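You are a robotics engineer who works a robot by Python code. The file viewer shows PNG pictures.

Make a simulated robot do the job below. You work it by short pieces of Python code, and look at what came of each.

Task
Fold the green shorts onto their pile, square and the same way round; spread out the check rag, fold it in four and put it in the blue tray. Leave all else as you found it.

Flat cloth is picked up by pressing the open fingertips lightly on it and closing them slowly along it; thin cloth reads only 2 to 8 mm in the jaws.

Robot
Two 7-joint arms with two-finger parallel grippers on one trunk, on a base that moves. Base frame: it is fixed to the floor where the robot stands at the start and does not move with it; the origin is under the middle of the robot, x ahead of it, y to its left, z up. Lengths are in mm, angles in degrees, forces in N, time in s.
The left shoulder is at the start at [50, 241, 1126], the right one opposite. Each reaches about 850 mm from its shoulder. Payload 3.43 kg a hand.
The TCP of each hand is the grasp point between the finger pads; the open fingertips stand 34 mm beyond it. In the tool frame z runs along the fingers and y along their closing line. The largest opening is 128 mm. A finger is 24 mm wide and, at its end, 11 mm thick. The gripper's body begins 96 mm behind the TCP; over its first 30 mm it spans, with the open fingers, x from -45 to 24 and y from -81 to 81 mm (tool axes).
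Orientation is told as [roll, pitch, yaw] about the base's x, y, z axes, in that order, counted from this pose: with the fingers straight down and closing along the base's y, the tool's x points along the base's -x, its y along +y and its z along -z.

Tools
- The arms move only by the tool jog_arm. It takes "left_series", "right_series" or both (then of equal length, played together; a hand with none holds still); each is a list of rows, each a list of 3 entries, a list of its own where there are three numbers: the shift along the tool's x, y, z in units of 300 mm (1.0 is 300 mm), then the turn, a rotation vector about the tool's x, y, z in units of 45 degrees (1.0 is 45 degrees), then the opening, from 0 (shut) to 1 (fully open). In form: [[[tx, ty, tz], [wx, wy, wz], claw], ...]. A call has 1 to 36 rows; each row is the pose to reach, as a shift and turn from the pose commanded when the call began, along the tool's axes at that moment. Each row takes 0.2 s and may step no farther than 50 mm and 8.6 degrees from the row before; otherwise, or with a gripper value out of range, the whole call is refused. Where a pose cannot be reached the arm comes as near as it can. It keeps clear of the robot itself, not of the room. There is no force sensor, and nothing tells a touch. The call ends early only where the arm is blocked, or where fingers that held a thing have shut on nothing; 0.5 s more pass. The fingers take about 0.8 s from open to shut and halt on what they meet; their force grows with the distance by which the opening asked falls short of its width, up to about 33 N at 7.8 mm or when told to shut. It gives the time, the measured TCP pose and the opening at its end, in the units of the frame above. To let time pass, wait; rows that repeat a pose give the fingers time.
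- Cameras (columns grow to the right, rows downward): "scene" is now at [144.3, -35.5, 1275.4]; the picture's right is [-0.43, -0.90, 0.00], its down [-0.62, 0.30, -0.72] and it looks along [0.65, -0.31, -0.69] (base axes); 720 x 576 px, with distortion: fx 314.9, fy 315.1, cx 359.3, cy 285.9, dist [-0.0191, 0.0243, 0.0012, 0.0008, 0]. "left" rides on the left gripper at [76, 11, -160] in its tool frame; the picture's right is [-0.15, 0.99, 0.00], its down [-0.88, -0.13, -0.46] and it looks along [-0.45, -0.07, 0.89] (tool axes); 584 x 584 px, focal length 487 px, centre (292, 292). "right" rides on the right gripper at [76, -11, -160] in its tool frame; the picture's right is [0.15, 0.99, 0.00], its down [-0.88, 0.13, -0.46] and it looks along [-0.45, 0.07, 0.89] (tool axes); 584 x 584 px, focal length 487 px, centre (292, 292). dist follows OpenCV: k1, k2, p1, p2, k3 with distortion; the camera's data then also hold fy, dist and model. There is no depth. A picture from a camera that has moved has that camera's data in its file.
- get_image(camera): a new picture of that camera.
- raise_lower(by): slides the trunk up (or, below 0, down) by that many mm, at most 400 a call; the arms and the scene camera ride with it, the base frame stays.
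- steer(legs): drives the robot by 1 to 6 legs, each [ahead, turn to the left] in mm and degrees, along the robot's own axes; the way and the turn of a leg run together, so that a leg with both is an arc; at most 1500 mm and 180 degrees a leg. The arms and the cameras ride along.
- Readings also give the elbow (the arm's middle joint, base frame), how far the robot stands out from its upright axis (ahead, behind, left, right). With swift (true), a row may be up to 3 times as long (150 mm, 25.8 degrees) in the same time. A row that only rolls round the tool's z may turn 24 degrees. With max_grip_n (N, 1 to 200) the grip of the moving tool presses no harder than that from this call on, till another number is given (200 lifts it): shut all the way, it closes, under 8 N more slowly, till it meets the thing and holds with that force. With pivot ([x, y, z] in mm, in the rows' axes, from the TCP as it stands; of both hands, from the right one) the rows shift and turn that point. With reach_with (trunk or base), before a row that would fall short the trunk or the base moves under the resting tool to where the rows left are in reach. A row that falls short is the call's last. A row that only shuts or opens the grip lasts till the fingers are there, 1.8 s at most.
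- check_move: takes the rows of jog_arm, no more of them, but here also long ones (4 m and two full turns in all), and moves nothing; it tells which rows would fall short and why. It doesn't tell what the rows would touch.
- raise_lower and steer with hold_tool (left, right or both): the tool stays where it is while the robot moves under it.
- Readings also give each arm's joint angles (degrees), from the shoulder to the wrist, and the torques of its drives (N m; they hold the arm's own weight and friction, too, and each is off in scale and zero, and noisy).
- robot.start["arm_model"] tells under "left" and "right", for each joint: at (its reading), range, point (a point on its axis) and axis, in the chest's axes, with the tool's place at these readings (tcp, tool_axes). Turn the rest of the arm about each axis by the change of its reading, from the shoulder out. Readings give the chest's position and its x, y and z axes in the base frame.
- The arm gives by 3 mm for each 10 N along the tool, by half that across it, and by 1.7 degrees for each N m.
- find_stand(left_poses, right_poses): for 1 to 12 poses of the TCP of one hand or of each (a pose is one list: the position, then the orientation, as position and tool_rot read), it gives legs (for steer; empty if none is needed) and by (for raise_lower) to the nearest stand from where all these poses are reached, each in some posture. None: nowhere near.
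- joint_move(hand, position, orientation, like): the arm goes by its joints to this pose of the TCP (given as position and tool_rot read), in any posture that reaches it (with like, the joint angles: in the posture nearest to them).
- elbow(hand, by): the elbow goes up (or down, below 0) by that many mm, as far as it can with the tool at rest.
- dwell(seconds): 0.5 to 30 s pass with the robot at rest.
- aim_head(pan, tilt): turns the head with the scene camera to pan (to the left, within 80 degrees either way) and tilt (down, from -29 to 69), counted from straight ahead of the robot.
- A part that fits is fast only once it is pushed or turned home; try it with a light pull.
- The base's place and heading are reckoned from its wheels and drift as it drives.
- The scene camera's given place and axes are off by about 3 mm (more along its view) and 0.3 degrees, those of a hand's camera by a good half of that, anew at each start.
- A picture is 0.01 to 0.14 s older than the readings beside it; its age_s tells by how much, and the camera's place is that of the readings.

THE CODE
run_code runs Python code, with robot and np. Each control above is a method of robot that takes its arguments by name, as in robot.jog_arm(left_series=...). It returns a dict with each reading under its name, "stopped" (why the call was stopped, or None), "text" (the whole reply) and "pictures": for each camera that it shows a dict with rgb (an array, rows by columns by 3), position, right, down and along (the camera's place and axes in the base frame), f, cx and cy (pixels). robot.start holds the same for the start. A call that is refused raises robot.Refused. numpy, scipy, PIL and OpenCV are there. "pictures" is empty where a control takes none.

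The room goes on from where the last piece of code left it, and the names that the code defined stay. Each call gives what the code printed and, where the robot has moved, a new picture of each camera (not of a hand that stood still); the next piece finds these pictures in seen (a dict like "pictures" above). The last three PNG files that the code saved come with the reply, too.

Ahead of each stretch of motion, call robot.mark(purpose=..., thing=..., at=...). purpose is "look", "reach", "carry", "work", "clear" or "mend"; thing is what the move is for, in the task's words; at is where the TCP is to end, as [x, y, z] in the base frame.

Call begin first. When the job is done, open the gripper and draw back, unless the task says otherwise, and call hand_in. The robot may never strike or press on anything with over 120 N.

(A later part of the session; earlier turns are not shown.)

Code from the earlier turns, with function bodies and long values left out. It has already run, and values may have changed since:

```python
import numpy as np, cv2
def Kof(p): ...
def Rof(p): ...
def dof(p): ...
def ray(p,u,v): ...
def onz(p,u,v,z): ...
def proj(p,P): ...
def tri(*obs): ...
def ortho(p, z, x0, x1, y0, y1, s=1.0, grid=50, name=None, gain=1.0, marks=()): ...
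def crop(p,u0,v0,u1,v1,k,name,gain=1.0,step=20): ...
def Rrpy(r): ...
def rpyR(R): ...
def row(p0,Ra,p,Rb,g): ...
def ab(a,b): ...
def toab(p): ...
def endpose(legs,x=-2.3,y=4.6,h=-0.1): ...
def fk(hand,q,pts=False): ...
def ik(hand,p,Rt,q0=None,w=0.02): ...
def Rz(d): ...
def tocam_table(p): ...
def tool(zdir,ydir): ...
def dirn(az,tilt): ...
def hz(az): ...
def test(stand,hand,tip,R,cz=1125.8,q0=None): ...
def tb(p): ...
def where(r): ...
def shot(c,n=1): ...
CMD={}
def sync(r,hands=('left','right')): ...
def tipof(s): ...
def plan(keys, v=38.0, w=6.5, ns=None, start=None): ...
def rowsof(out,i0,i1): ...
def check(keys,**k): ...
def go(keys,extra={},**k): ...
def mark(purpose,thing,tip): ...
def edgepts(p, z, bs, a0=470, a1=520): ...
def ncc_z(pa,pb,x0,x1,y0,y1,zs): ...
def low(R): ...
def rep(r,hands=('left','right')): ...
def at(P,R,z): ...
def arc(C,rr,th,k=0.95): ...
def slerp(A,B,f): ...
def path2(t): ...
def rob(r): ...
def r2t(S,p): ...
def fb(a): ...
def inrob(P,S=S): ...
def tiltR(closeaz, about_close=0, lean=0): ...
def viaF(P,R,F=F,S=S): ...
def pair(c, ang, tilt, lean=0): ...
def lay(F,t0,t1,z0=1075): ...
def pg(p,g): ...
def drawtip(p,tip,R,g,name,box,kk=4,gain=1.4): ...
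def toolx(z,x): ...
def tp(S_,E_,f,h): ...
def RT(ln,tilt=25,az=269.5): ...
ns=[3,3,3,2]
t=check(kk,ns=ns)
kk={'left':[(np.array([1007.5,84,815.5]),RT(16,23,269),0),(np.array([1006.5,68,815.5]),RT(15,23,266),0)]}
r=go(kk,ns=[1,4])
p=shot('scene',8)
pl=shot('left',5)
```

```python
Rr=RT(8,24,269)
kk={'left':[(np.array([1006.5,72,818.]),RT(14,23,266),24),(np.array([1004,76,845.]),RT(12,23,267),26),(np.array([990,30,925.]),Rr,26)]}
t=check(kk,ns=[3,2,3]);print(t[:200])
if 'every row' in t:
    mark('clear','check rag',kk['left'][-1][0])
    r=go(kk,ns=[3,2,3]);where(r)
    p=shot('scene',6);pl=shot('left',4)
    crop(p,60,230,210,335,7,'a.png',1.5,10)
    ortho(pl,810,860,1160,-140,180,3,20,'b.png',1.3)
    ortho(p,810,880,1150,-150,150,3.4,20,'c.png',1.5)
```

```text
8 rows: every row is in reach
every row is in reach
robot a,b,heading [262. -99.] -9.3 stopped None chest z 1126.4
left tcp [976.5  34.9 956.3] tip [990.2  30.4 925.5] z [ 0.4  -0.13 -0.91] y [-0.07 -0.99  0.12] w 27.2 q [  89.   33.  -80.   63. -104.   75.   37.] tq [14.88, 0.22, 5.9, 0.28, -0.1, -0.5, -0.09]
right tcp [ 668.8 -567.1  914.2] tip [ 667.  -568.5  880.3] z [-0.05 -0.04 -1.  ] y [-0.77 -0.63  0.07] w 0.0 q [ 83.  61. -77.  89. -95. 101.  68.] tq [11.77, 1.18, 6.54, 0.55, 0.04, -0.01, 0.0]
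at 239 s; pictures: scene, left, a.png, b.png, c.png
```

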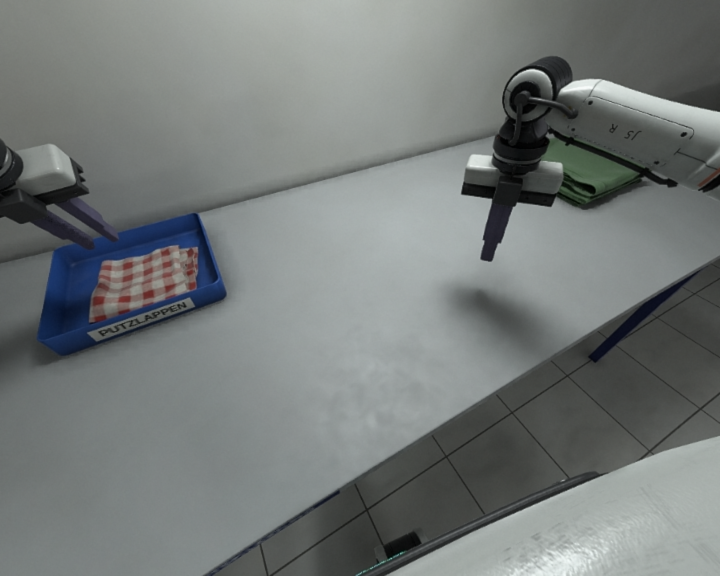

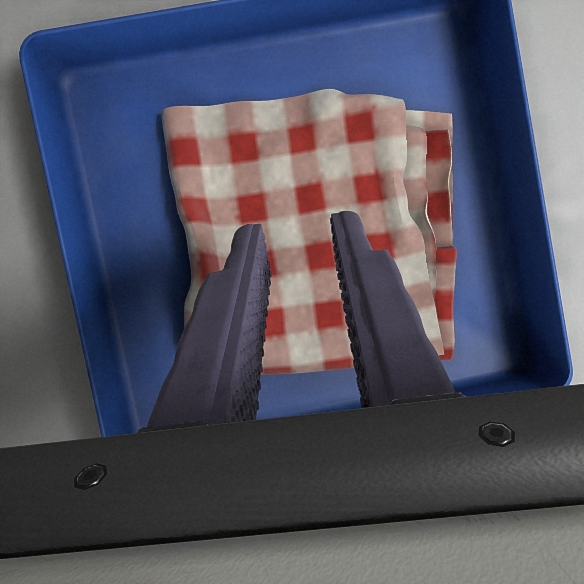

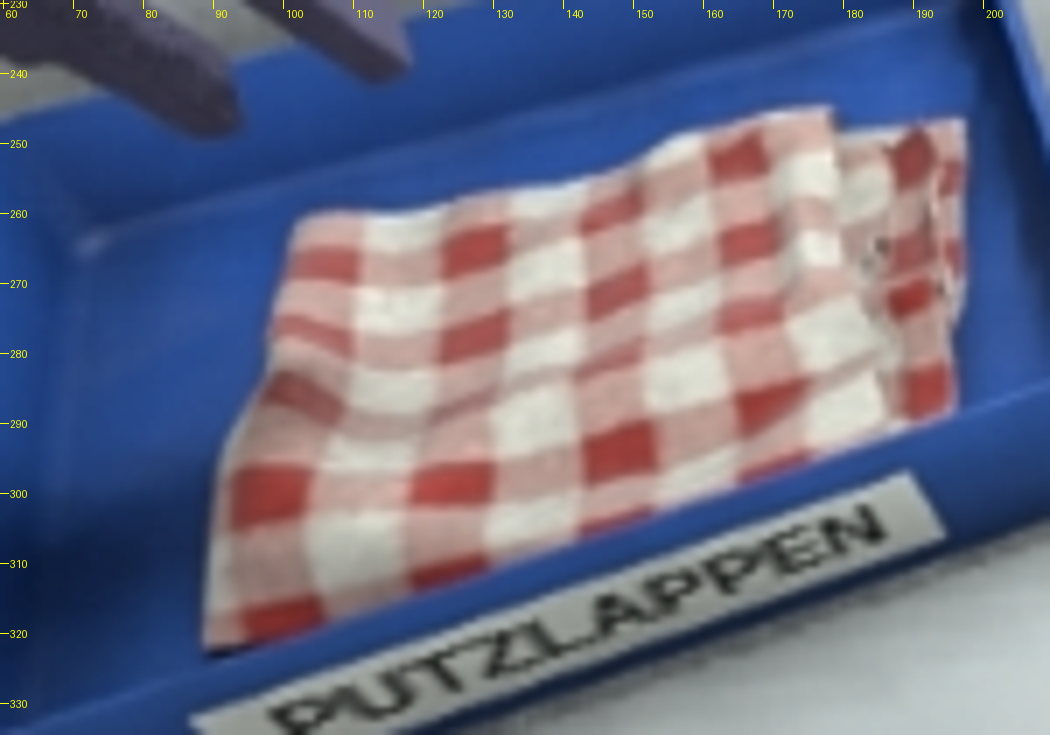

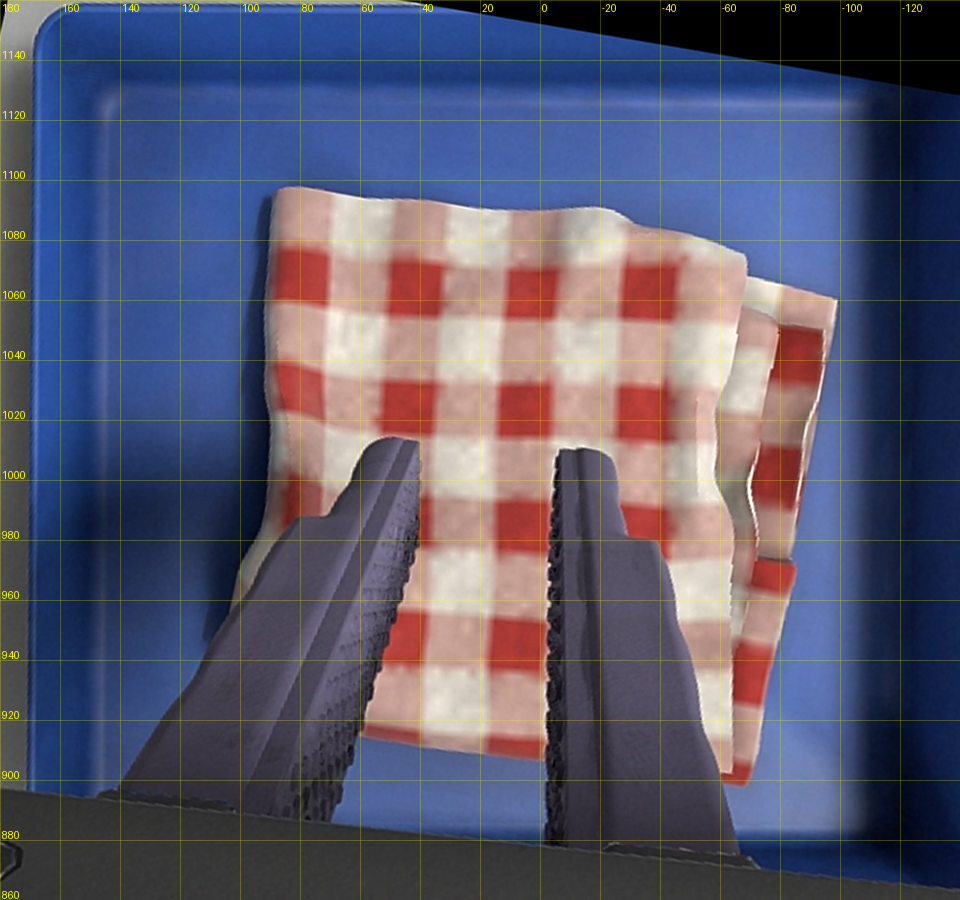

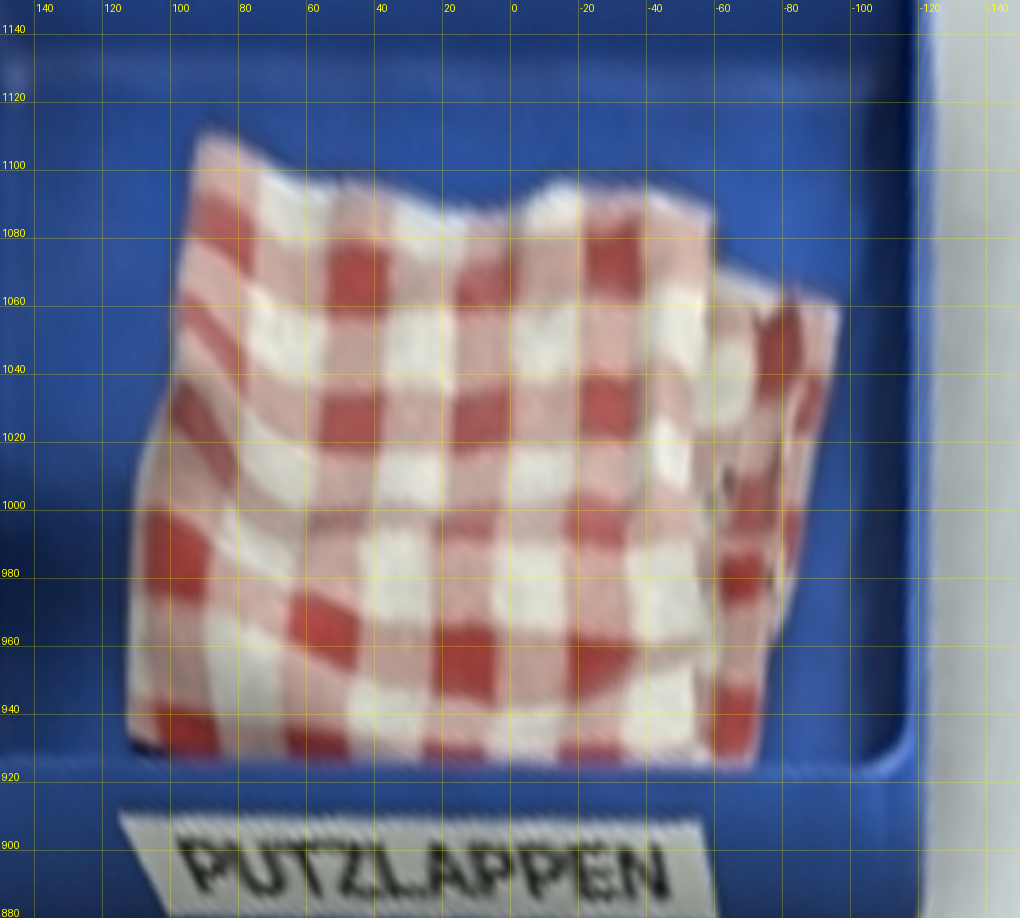

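```python
import cv2
from scipy.ndimage import map_coordinates, gaussian_filter, uniform_filter
def samp(pic,z,A,B):
    P=np.stack([A.ravel(),B.ravel(),np.full(A.size,z)],1);uv=proj(pic,P)
    im=pic['rgb'].astype(float);f=(im[...,0]-im[...,1])/(im[...,0]+im[...,1]+10)
    return map_coordinates(f,[uv[:,1],uv[:,0]],order=1).reshape(A.shape)
A_,B_=np.meshgrid(np.arange(1110,890,-2.),np.arange(120,-110,-2.),indexing='ij')
zs=np.arange(800,842,1.);sc=[]
for z_ in zs:
    f1=gaussian_filter(samp(p,z_,A_,B_),0.7);f2=gaussian_filter(samp(pl,z_,A_,B_),1.3)
    g=lambda x:gaussian_filter(x,5)
    m1,m2=g(f1),g(f2);sc.append((g(f1*f2)-m1*m2)/np.sqrt((g(f1*f1)-m1*m1)*(g(f2*f2)-m2*m2)+1e-9))
sc=np.array(sc);Z=zs[sc.argmax(0)];C=sc.max(0)
print('   b:',' '.join('%4d'%b for b in B_[0,10::8]))
for i in range(8,A_.shape[0],7): print('%5d'%A_[i,0],' '.join(('%4d'%Z[i,j] if C[i,j]>0.8 else '   .') for j in range(10,A_.shape[1],8)))
crop(pl,150,70,470,390,3,'a.png',1.5,20)
```

```text
b:  100   84   68   52   36   20    4  -12  -28  -44  -60  -76  -92 -108
 1094  821  822  820  814  814  811  811  813  818  820  820    .    .    .
 1080  823  823  820  814  814  812  812  815  820  822  823  811  812  811
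 1066  824  823  819  814  814  813  813    .  819  820  822  814  814  812
 1052  825  824  820  813  813  813  814  816  819  819    .  816  815  811
 1038  829  828    .  812  812  813  813  816  818  818  817  816  814  809
 1024  833  832    .  812  812  813  813  816  818  818    .    .  810  809
 1010  837  836    .  812  813  813  814  816  818  818    .    .  810  810
  996  839  837    .    .    .    .    .    .    .    .    .    .  810  810
  982  839  838    .    .    .    .    .    .    .    .    .    .  812  810
  968  837    .    .    .    .  821  821    .    .    .  820  819  815    .
  954    .    .    .    .    .  820  819    .    .    .    .  816  815    .
  940    .    .    .    .  822  819  819    .    .    .  814  814  814    .
  926    .    .    .    .  822  822    .    .    .    .    .  814  814    .
  912    .    .    .  820  821  823    .    .    .    .    .    .    .    .
  898    .    .    .    .    .    .    .    .    .    .    .    .    .    .
at 239 s; pictures: a.png
```

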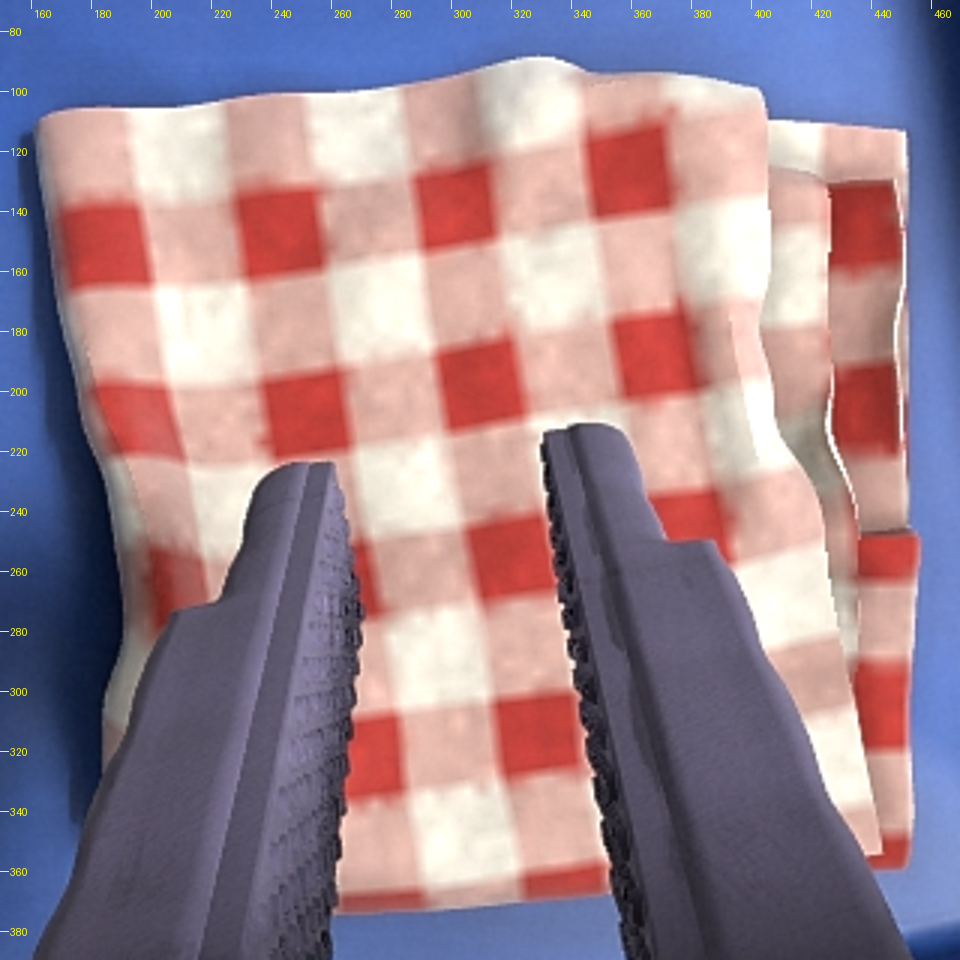

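```python
Rp=RT(6,26,269)
kk={'left':[(at([1003,80],Rp,858),Rp,0),(at([1004,86],Rp,832),Rp,0),(at([1004,88],Rp,808.5),Rp,0),(at([1004,88],Rp,808.5),Rp,0)]}
t=check(kk,ns=[4,2,3,1]);print(t[:200])
if 'every row' in t:
    mark('work','check rag',kk['left'][-1][0])
    r=go(kk,ns=[4,2,3,1]);rep(r,('left',))
    Rq=RT(4,32,268)
    k2={'left':[(at([1004,87],Rp,845),Rp,0),(at([1056,-24],Rq,845),Rq,0),(at([1058,-26],Rq,808),Rq,0),(at([1053,-52],Rq,808),Rq,0)]}
    print(check(k2)[:300])
    p=shot('scene',4);crop(p,60,230,210,335,7,'a.png',1.5,10)
```

```text
10 rows: every row is in reach
every row is in reach
  left cmd low z 808.5 meas-cmd [ 0.1 -0.4  0.1] w 0.0 tq [14.6, 1.6, 5.59, 0.23, -0.27, -0.45, 0.03]
7 rows: every row is in reach
every row is in reach
at 241 s; pictures: scene, left, a.png
```

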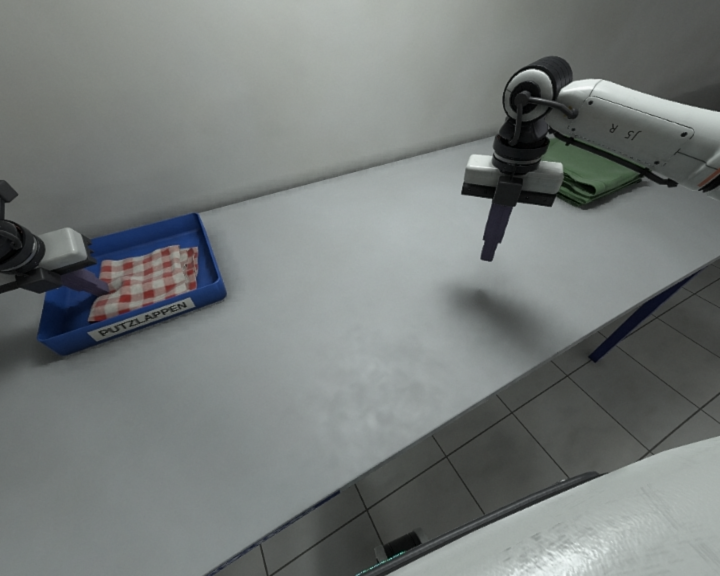

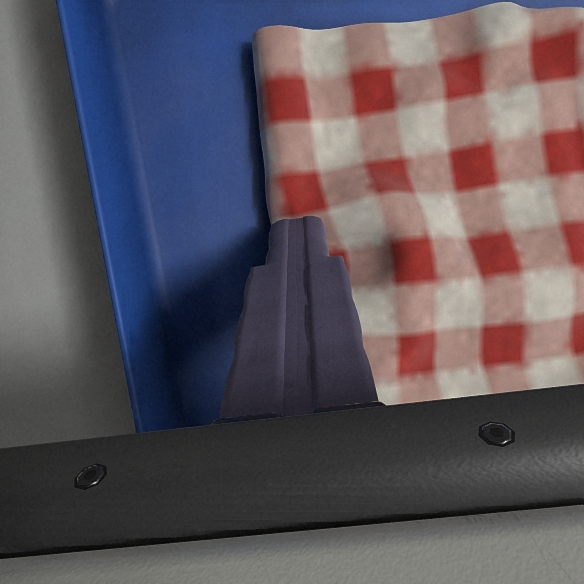

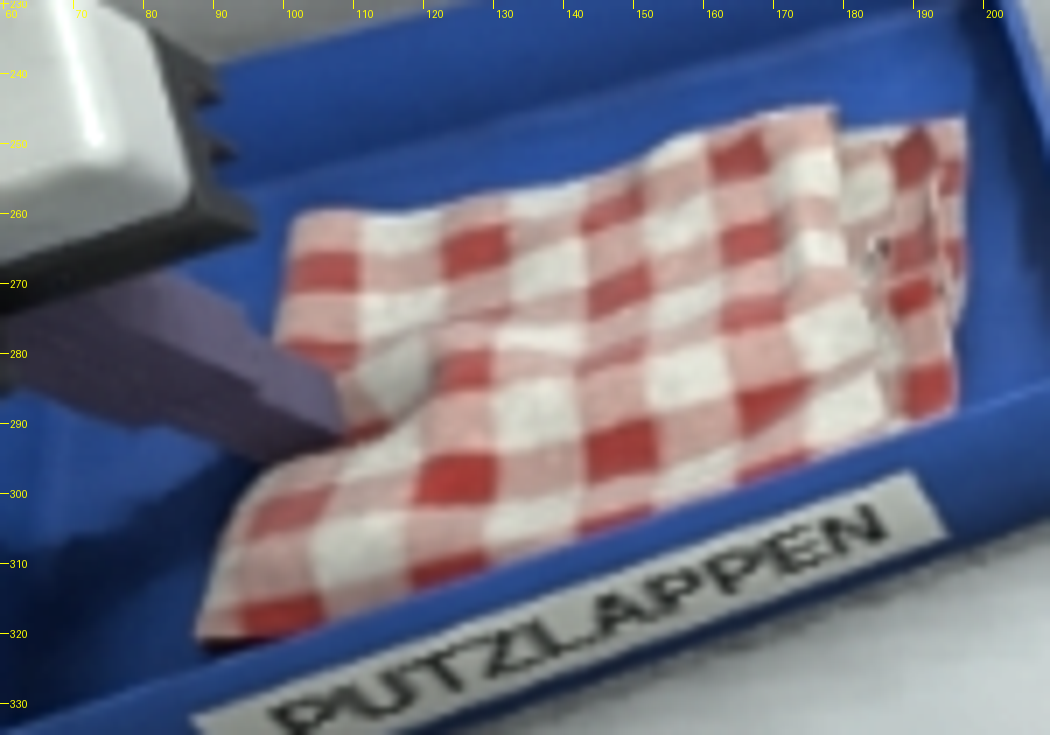

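```python
k2={'left':[(at([1004,87],Rp,845),Rp,0),(at([1054,-20],Rq,842),Rq,0),(at([1058,-24],Rq,816),Rq,0),(at([1058,-24],Rq,806.3),Rq,0)]}
mark('work','check rag',at([1053,-50],Rq,806.3))
r=go(k2,ns=[2,4,2,2]);rep(r,('left',))
p=shot('scene',4);pl=shot('left',3);crop(p,60,230,210,335,7,'a.png',1.5,10)
ortho(pl,810,900,1140,-140,120,3.5,20,'b.png',1.3)
```

```text
left cmd low z 806.3 meas-cmd [ 0.2 -0.4  1.5] w 0.0 tq [15.16, 0.73, 3.02, 1.19, -0.23, -0.37, 0.0]
at 243 s; pictures: scene, left, a.png, b.png
```

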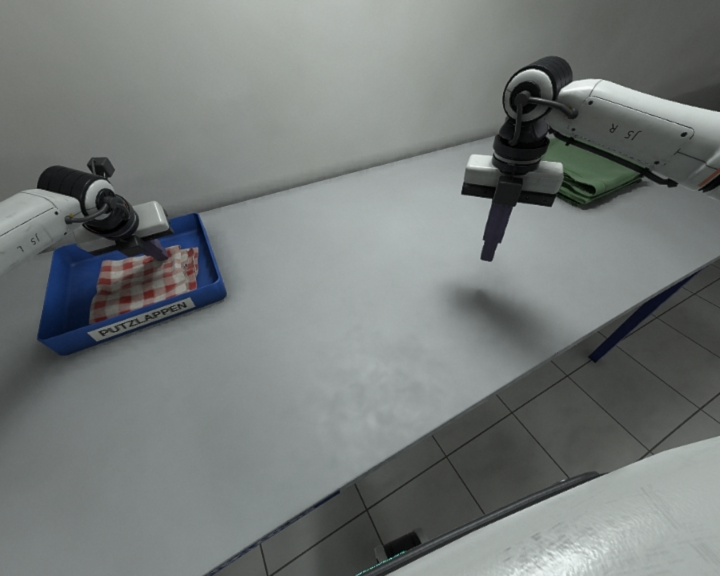

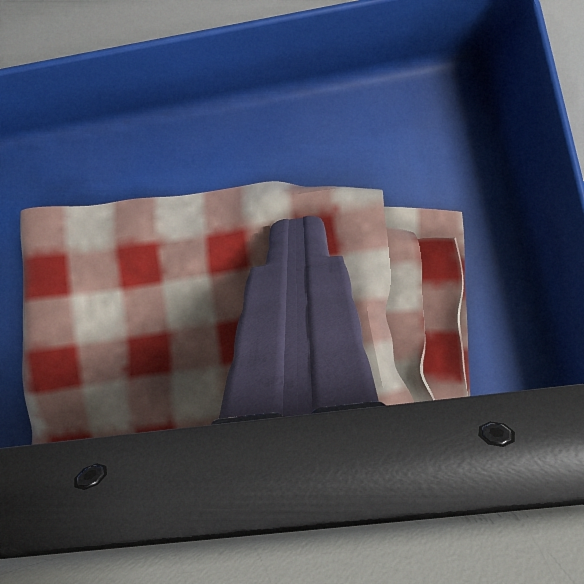

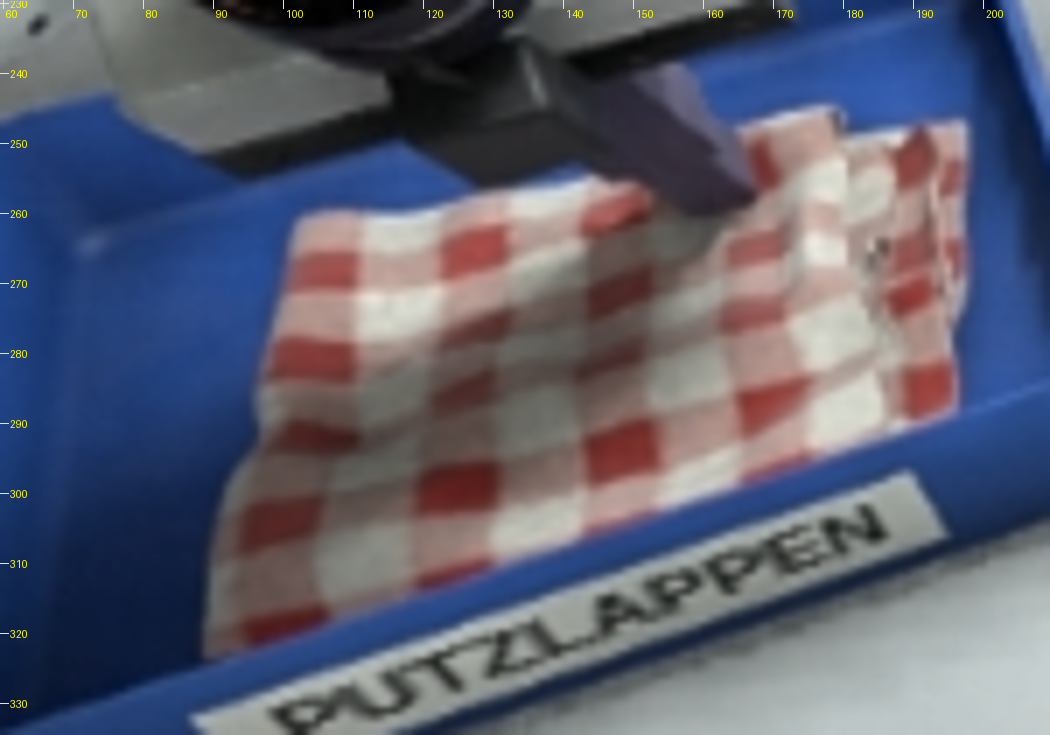

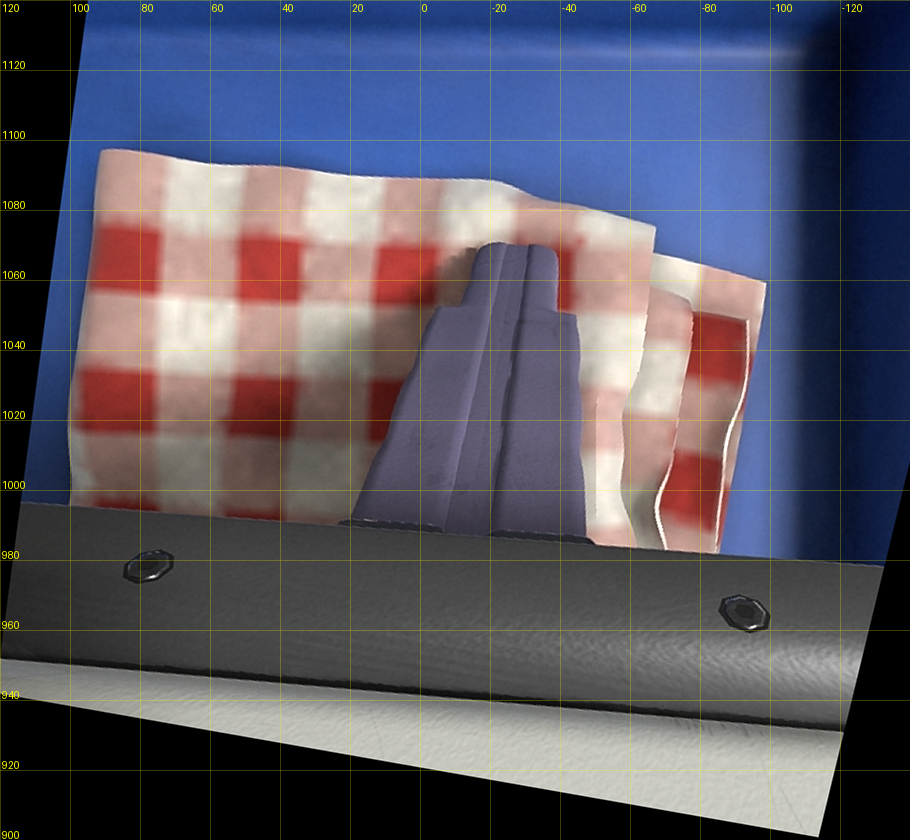

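```python
k2={'left':[(at([1058,-24.5],Rq,807.2),Rq,0),(at([1054.5,-41],Rq,807.2),Rq,0)]}
r=go(k2,ns=[1,4]);rep(r,('left',))
p=shot('scene',4);pl=shot('left',3);crop(p,60,230,210,335,7,'a.png',1.5,10)
ortho(pl,810,900,1140,-140,120,3.5,20,'b.png',1.3)
```

```text
left cmd low z 807.2 meas-cmd [0.3 0.3 0.5] w 0.0 tq [15.32, -0.5, 3.02, 0.74, 0.07, -0.32, -0.05]
at 245 s; pictures: scene, left, a.png, b.png
```

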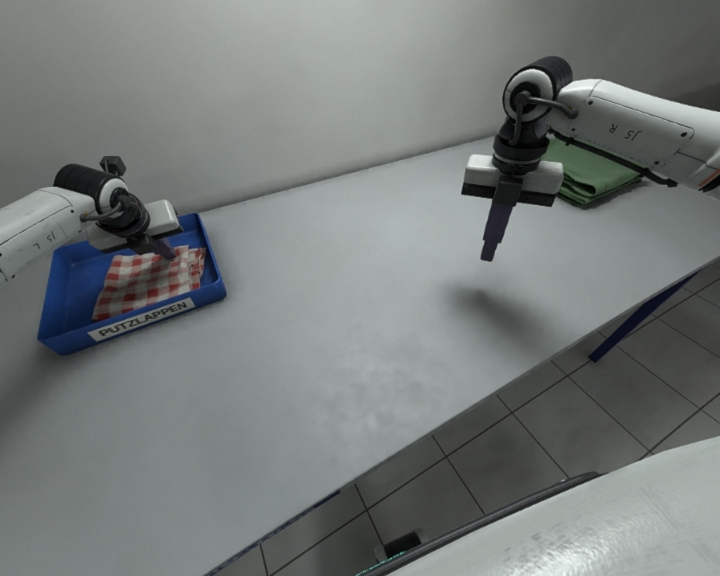

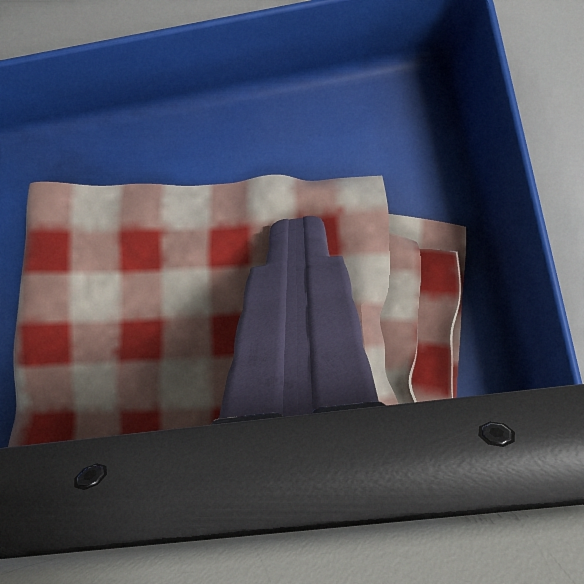

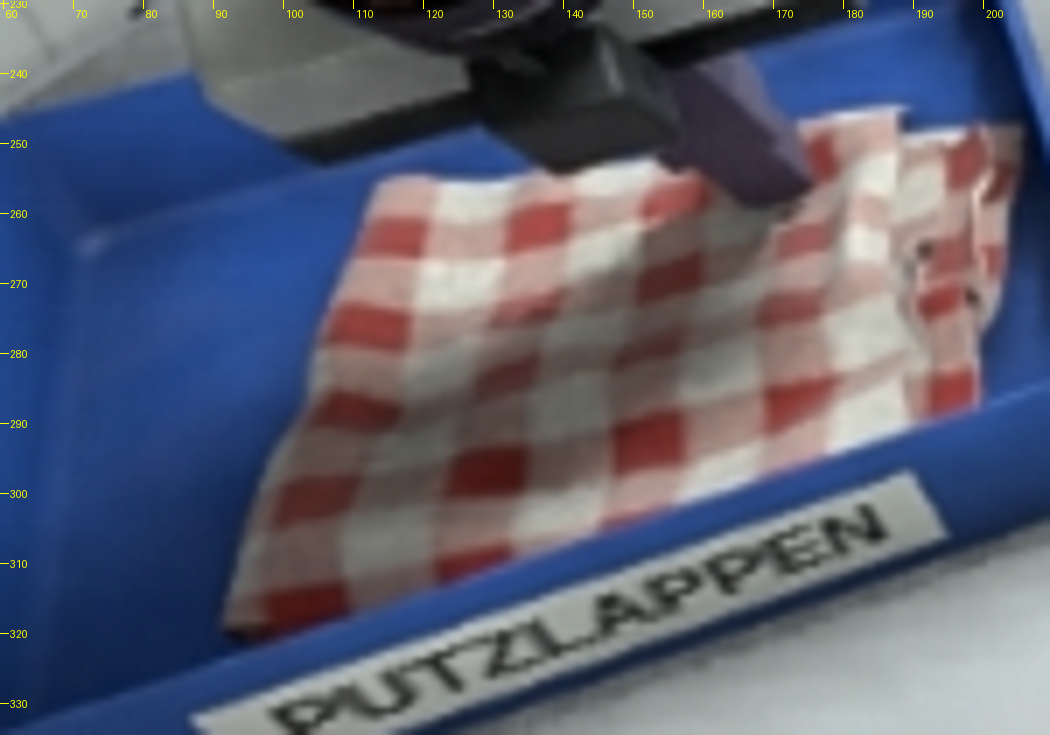

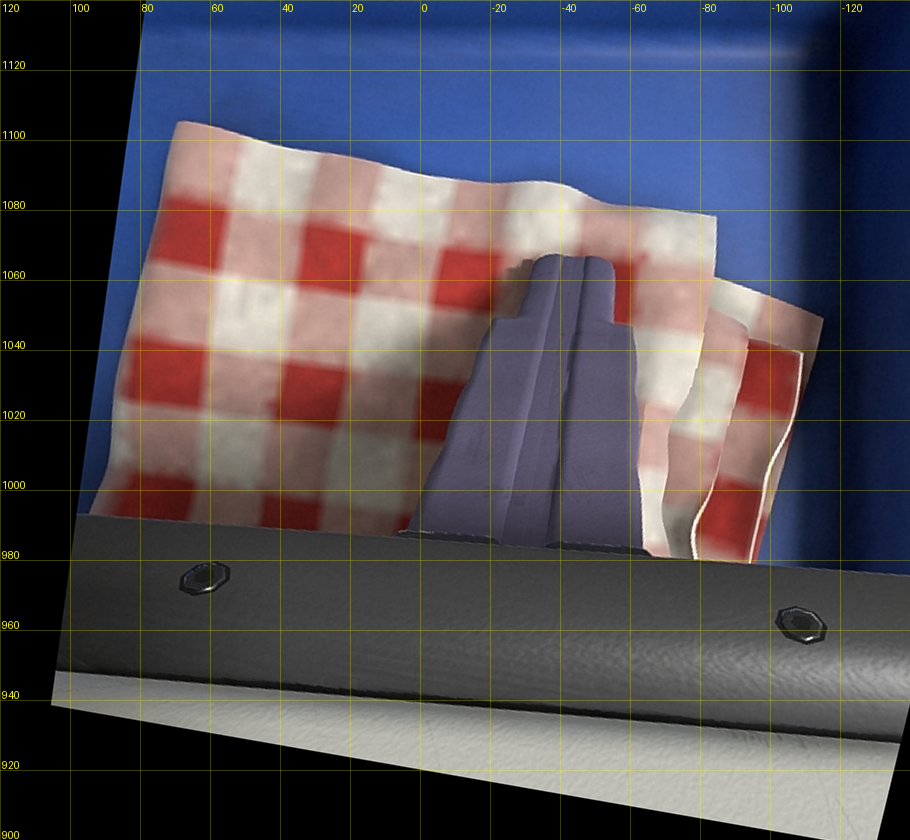

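```python
k2={'left':[(at([1060,-10],Rq,807.2),Rq,0),(at([1058,-10],Rq,835),Rq,0),(np.array([985,-5,940.]),RT(4,26,269),30)]}
t=check(k2,ns=[6,2,4]);print(t[:200])
if 'every row' in t:
    mark('mend','check rag',k2['left'][0][0])
    r=go({'left':k2['left'][:1]},ns=[6])
    mark('clear','check rag',k2['left'][-1][0])
    r=go({'left':k2['left'][1:]},ns=[2,4]);where(r)
    p=shot('scene',6);pl=shot('left',4);crop(p,60,230,210,335,7,'a.png',1.5,10)
    ortho(pl,812,860,1160,-140,180,3,20,'b.png',1.3)
    ortho(p,812,880,1150,-150,150,3.4,20,'c.png',1.5)
```

```text
12 rows: every row is in reach
every row is in reach
robot a,b,heading [262. -99.] -9.3 stopped None chest z 1126.4
left tcp [969.9  -2.6 969.8] tip [984.8  -5.1 939.4] z [ 0.44 -0.07 -0.9 ] y [-0.05 -1.    0.06] w 30.1 q [  91.   28.  -80.   65. -109.   78.   44.] tq [16.04, 0.37, 6.01, -0.12, -0.3, -0.36, -0.11]
right tcp [ 668.7 -567.2  914.2] tip [ 666.9 -568.6  880.3] z [-0.05 -0.04 -1.  ] y [-0.77 -0.63  0.07] w 0.0 q [ 83.  61. -77.  89. -95. 101.  68.] tq [12.01, 0.96, 6.48, 0.6, 0.0, 0.03, 0.01]
at 248 s; pictures: scene, left, a.png, b.png, c.png
```

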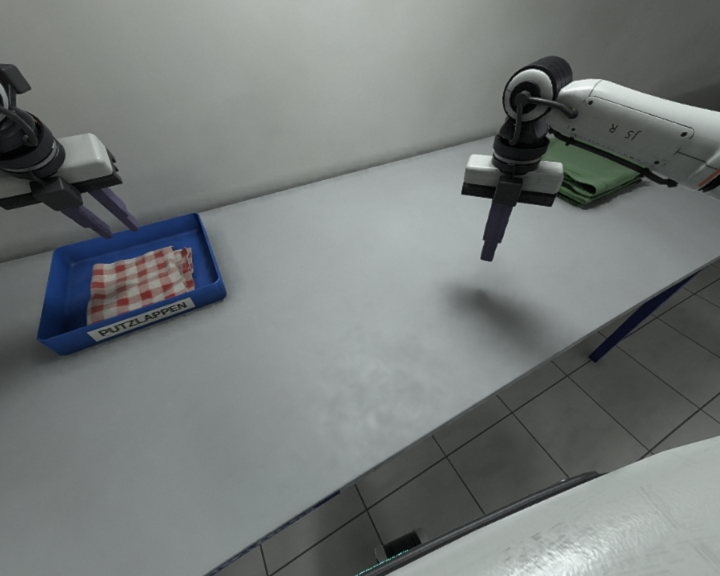

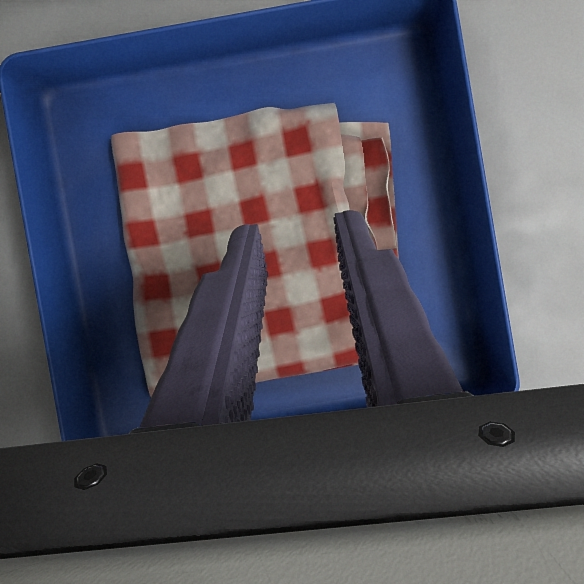

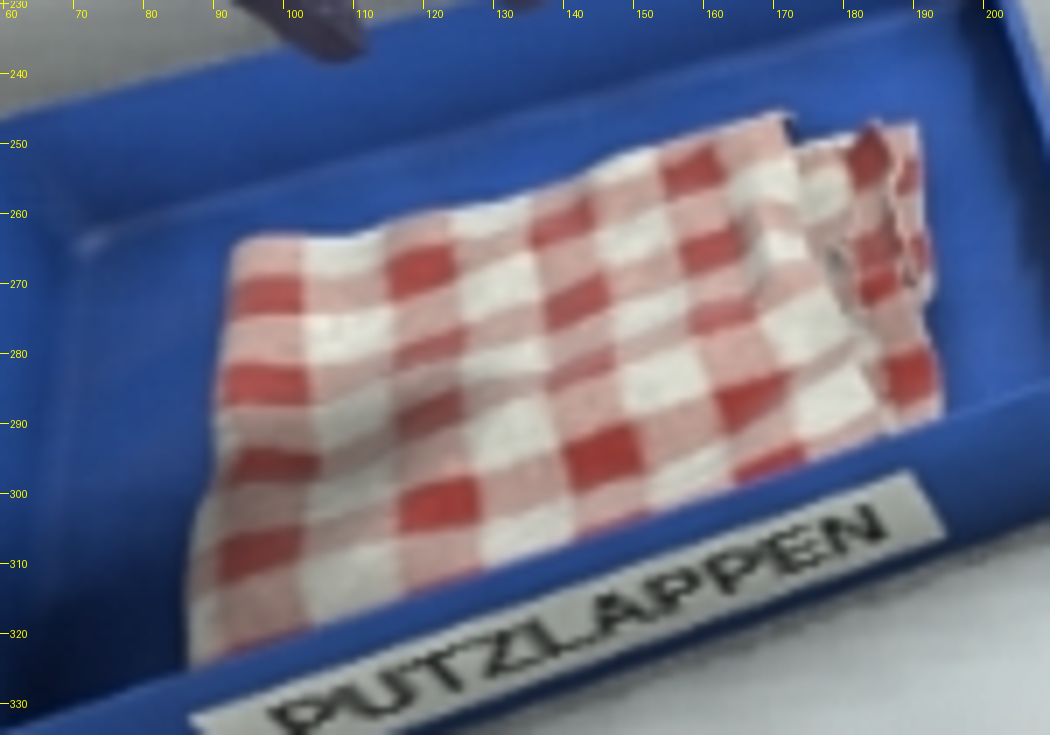

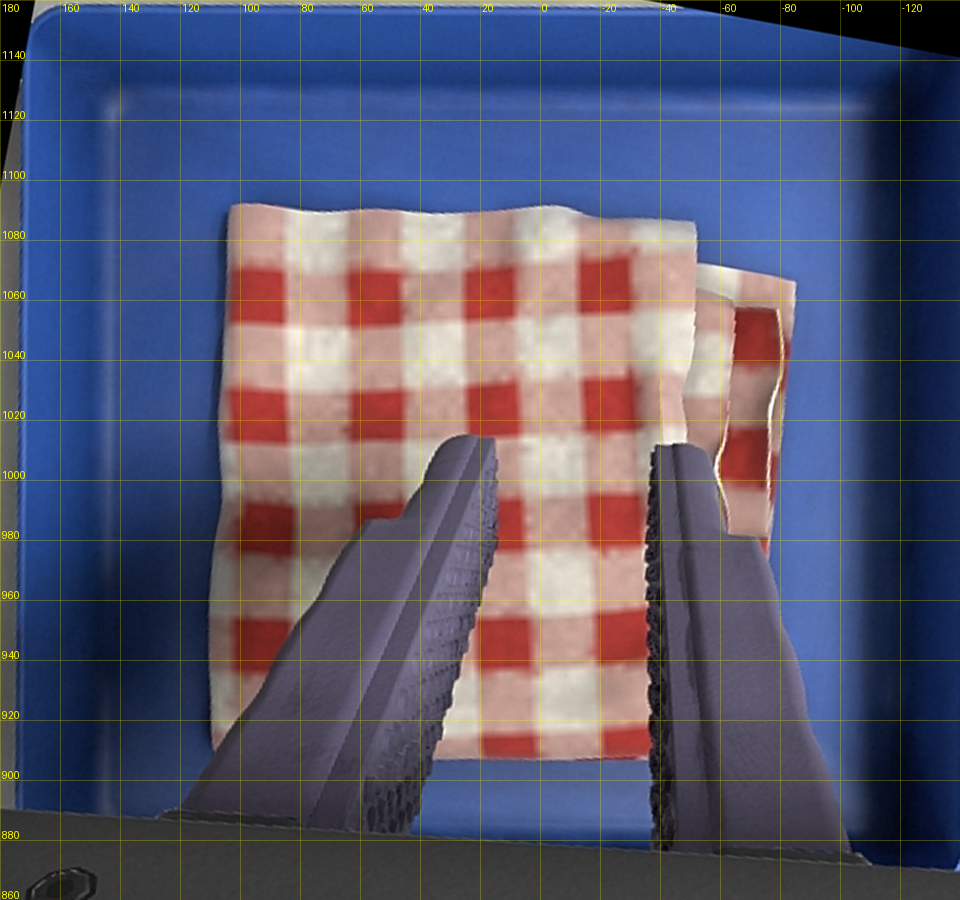

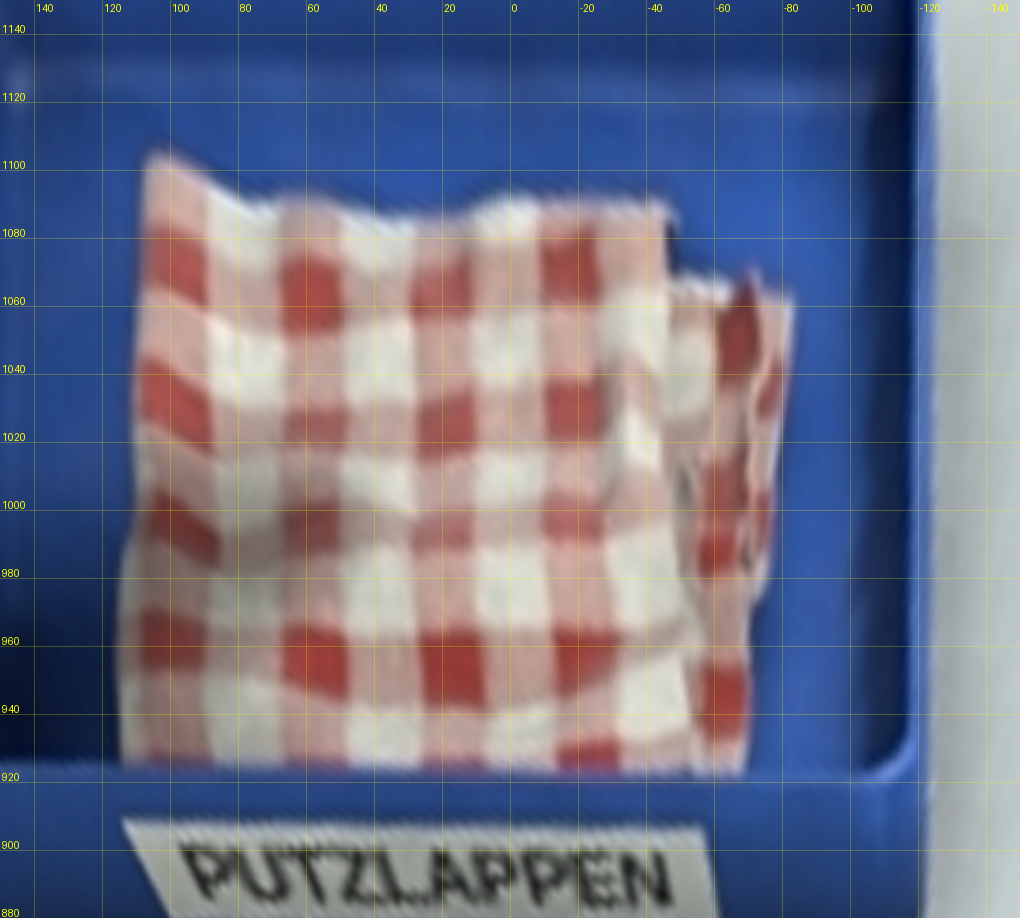

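```python
plA=pl
Rm=RT(0,31,268)
kk={'left':[(np.array([1034,-46,868.]),Rm,42)]}
t=check(kk,ns=[3]);print(t[:200])
if 'every row' in t:
    mark('mend','check rag',np.array([1034,-46,820.]))
    r=go(kk,ns=[3]);where(r)
    pl=shot('left',5);p=shot('scene',5)
    crop(pl,230,130,430,410,4,'a.png',1.6,10)
    crop(plA,300,90,420,290,5,'b.png',1.5,10)
    print(plA['position'],pl['position'])
```

```text
3 rows: every row is in reach
every row is in reach
robot a,b,heading [262. -99.] -9.3 stopped None chest z 1126.5
left tcp [1016.2  -45.7  897.1] tip [1033.7  -46.2  868. ] z [ 0.51 -0.01 -0.86] y [-0.03 -1.   -0.  ] w 41.9 q [  85.   15.  -85.   47. -117.   66.   44.] tq [16.27, 0.67, 3.93, 0.49, -0.49, -0.49, 0.01]
right tcp [ 668.6 -567.2  914.5] tip [ 666.8 -568.6  880.6] z [-0.05 -0.04 -1.  ] y [-0.77 -0.63  0.07] w 0.0 q [ 83.  61. -77.  89. -95. 101.  68.] tq [11.53, 0.87, 6.55, 0.23, 0.08, -0.01, -0.03]
[ 967.31410508   -3.00700995 1146.9       ] [ 998.70449958  -56.01269958 1073.2       ]
at 249 s; pictures: scene, left, a.png, b.png
```

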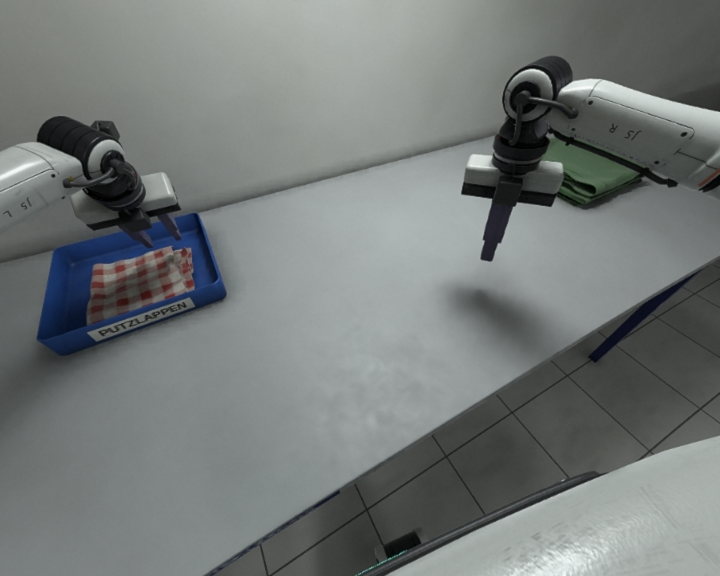

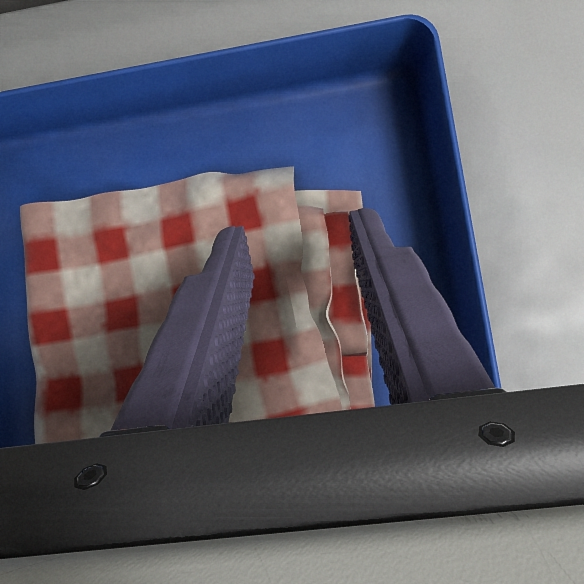

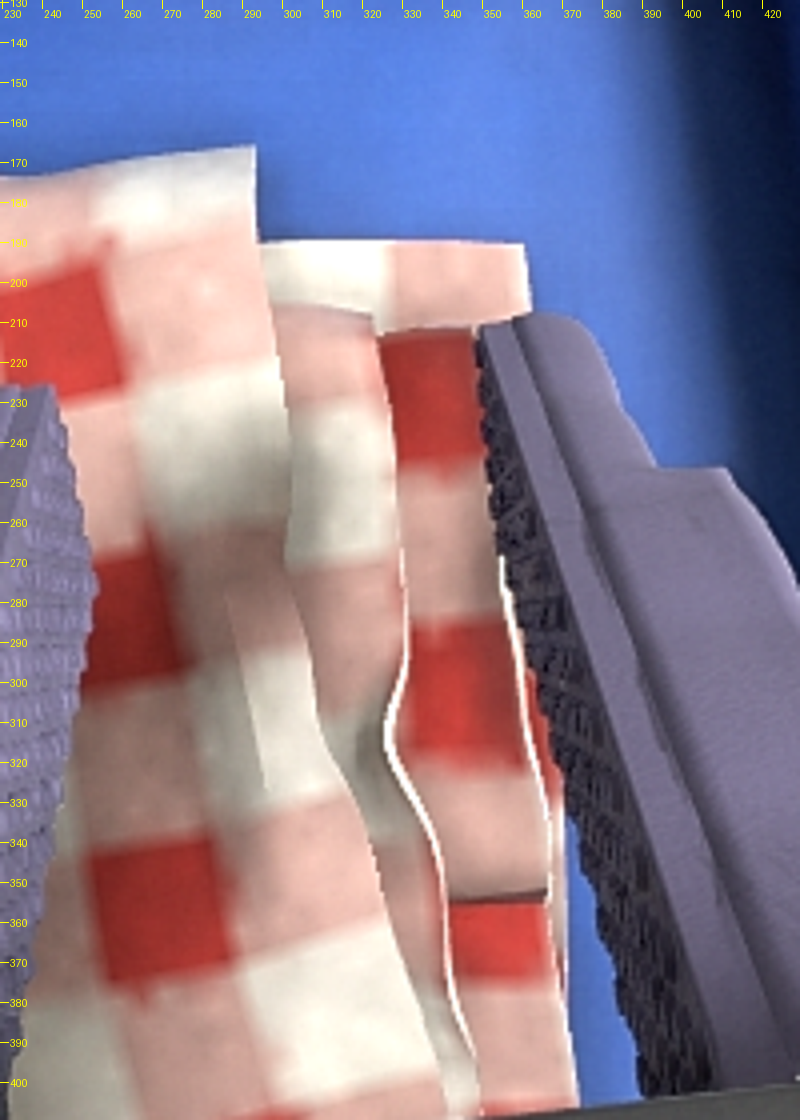

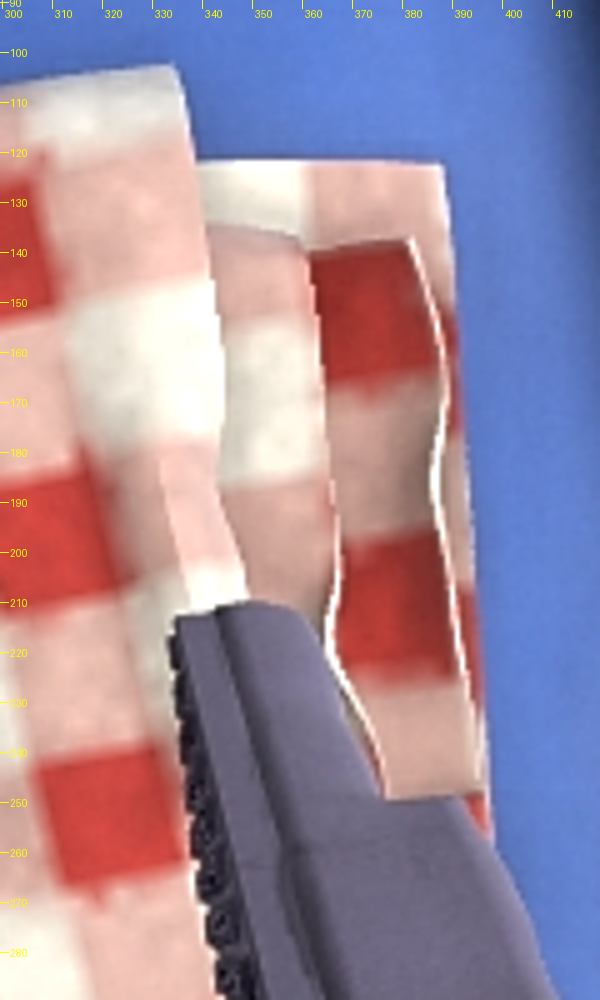

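```python
for n,(a1,a2) in {'TO corner':((334.5,102.5),(293,165.7)),'TO e2':((342,145.5),(299,220)),'TO e3':((344,177),(302,259)),'TO e4':((348,201.5),(306.5,291)),
 'TO red corner':((324,205),(277,296)),'TI corner':((360,137),(323,208)),'TI e1':((363.5,152.5),(327.5,230)),'TI e2':((365.5,184.5),(329,268)),'TI e3':((365,218),(326.5,311)),
 'BO corner':((388,122.5),(360.5,190.3)),'BI e3':((388,195),(356,283)),'BI pleat':((395,248),(366,352.5))}.items():
    X,e_=tri((plA,*a1),(pl,*a2));print(n,X.round(1),np.round(e_,1))
```

```text
TO corner [1084.   -50.7  818.2] [0.1 0.1]
TO e2 [1052.8  -49.5  825.7] [0.1 0.1]
TO e3 [1033.2  -47.7  821.5] [0.2 0.2]
TO e4 [1016.4  -47.4  822.5] [0. 0.]
TO red corner [1016.7  -31.6  821.2] [0.4 0.4]
TI corner [1057.6  -62.8  821.6] [0.4 0.4]
TI e1 [1045.9  -63.   823.8] [0.2 0.2]
TI e2 [1026.   -60.9  820.9] [0.4 0.4]
TI e3 [1004.   -56.2  823.2] [0.6 0.6]
BO corner [1064.8  -83.8  817.2] [0.2 0.2]
BI e3 [1015.6  -73.   827.2] [0.5 0.5]
BI pleat [980.6 -72.3 823.7] [0.2 0.2]
at 249 s; pictures: none, as the robot has not moved
```

```python
RRn=CMD['right'][1]
kk={'left':[(np.array([990,-30,935.]),RT(2,28,268),55),(np.array([770,90,985.]),RT(0,16,268),80)],
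    'right':[(np.array([655,-575,915.]),RRn,40),(np.array([600,-610,985.]),RRn,80)]}
t=check(kk,ns=[3,7]);print(t[:300])
if 'every row' in t:
    mark('clear','check rag',kk['left'][-1][0])
    r=go(kk,ns=[3,7]);where(r)
    p=shot('scene',6)
    crop(p,20,190,250,370,5,'a.png',1.5,10)
    crop(p,520,110,680,230,7,'b.png',1.4,10)
    ortho(p,848,840,1200,-170,190,2.6,20,'c.png',1.6)
```

```text
10 rows: every row is in reach
every row is in reach
robot a,b,heading [262. -99.] -9.3 stopped None chest z 1126.7
left tcp [ 760.3   89.9 1017.7] tip [769.9  89.5 985.1] z [ 0.28 -0.01 -0.96] y [-0.04 -1.   -0.  ] w 80.0 q [ 96.  57. -75. 113. -94. 100.  62.] tq [9.14, -0.36, 5.48, -1.36, -0.23, -0.07, -0.06]
right tcp [ 601.1 -608.8 1018.4] tip [ 599.4 -610.1  984.5] z [-0.05 -0.04 -1.  ] y [-0.77 -0.63  0.06] w 80.0 q [ 95.  71. -73.  94. -89. 115.  64.] tq [9.3, -1.56, 6.03, -0.09, -0.01, 0.0, 0.02]
at 251 s; pictures: scene, right, left, a.png, b.png, c.png
```

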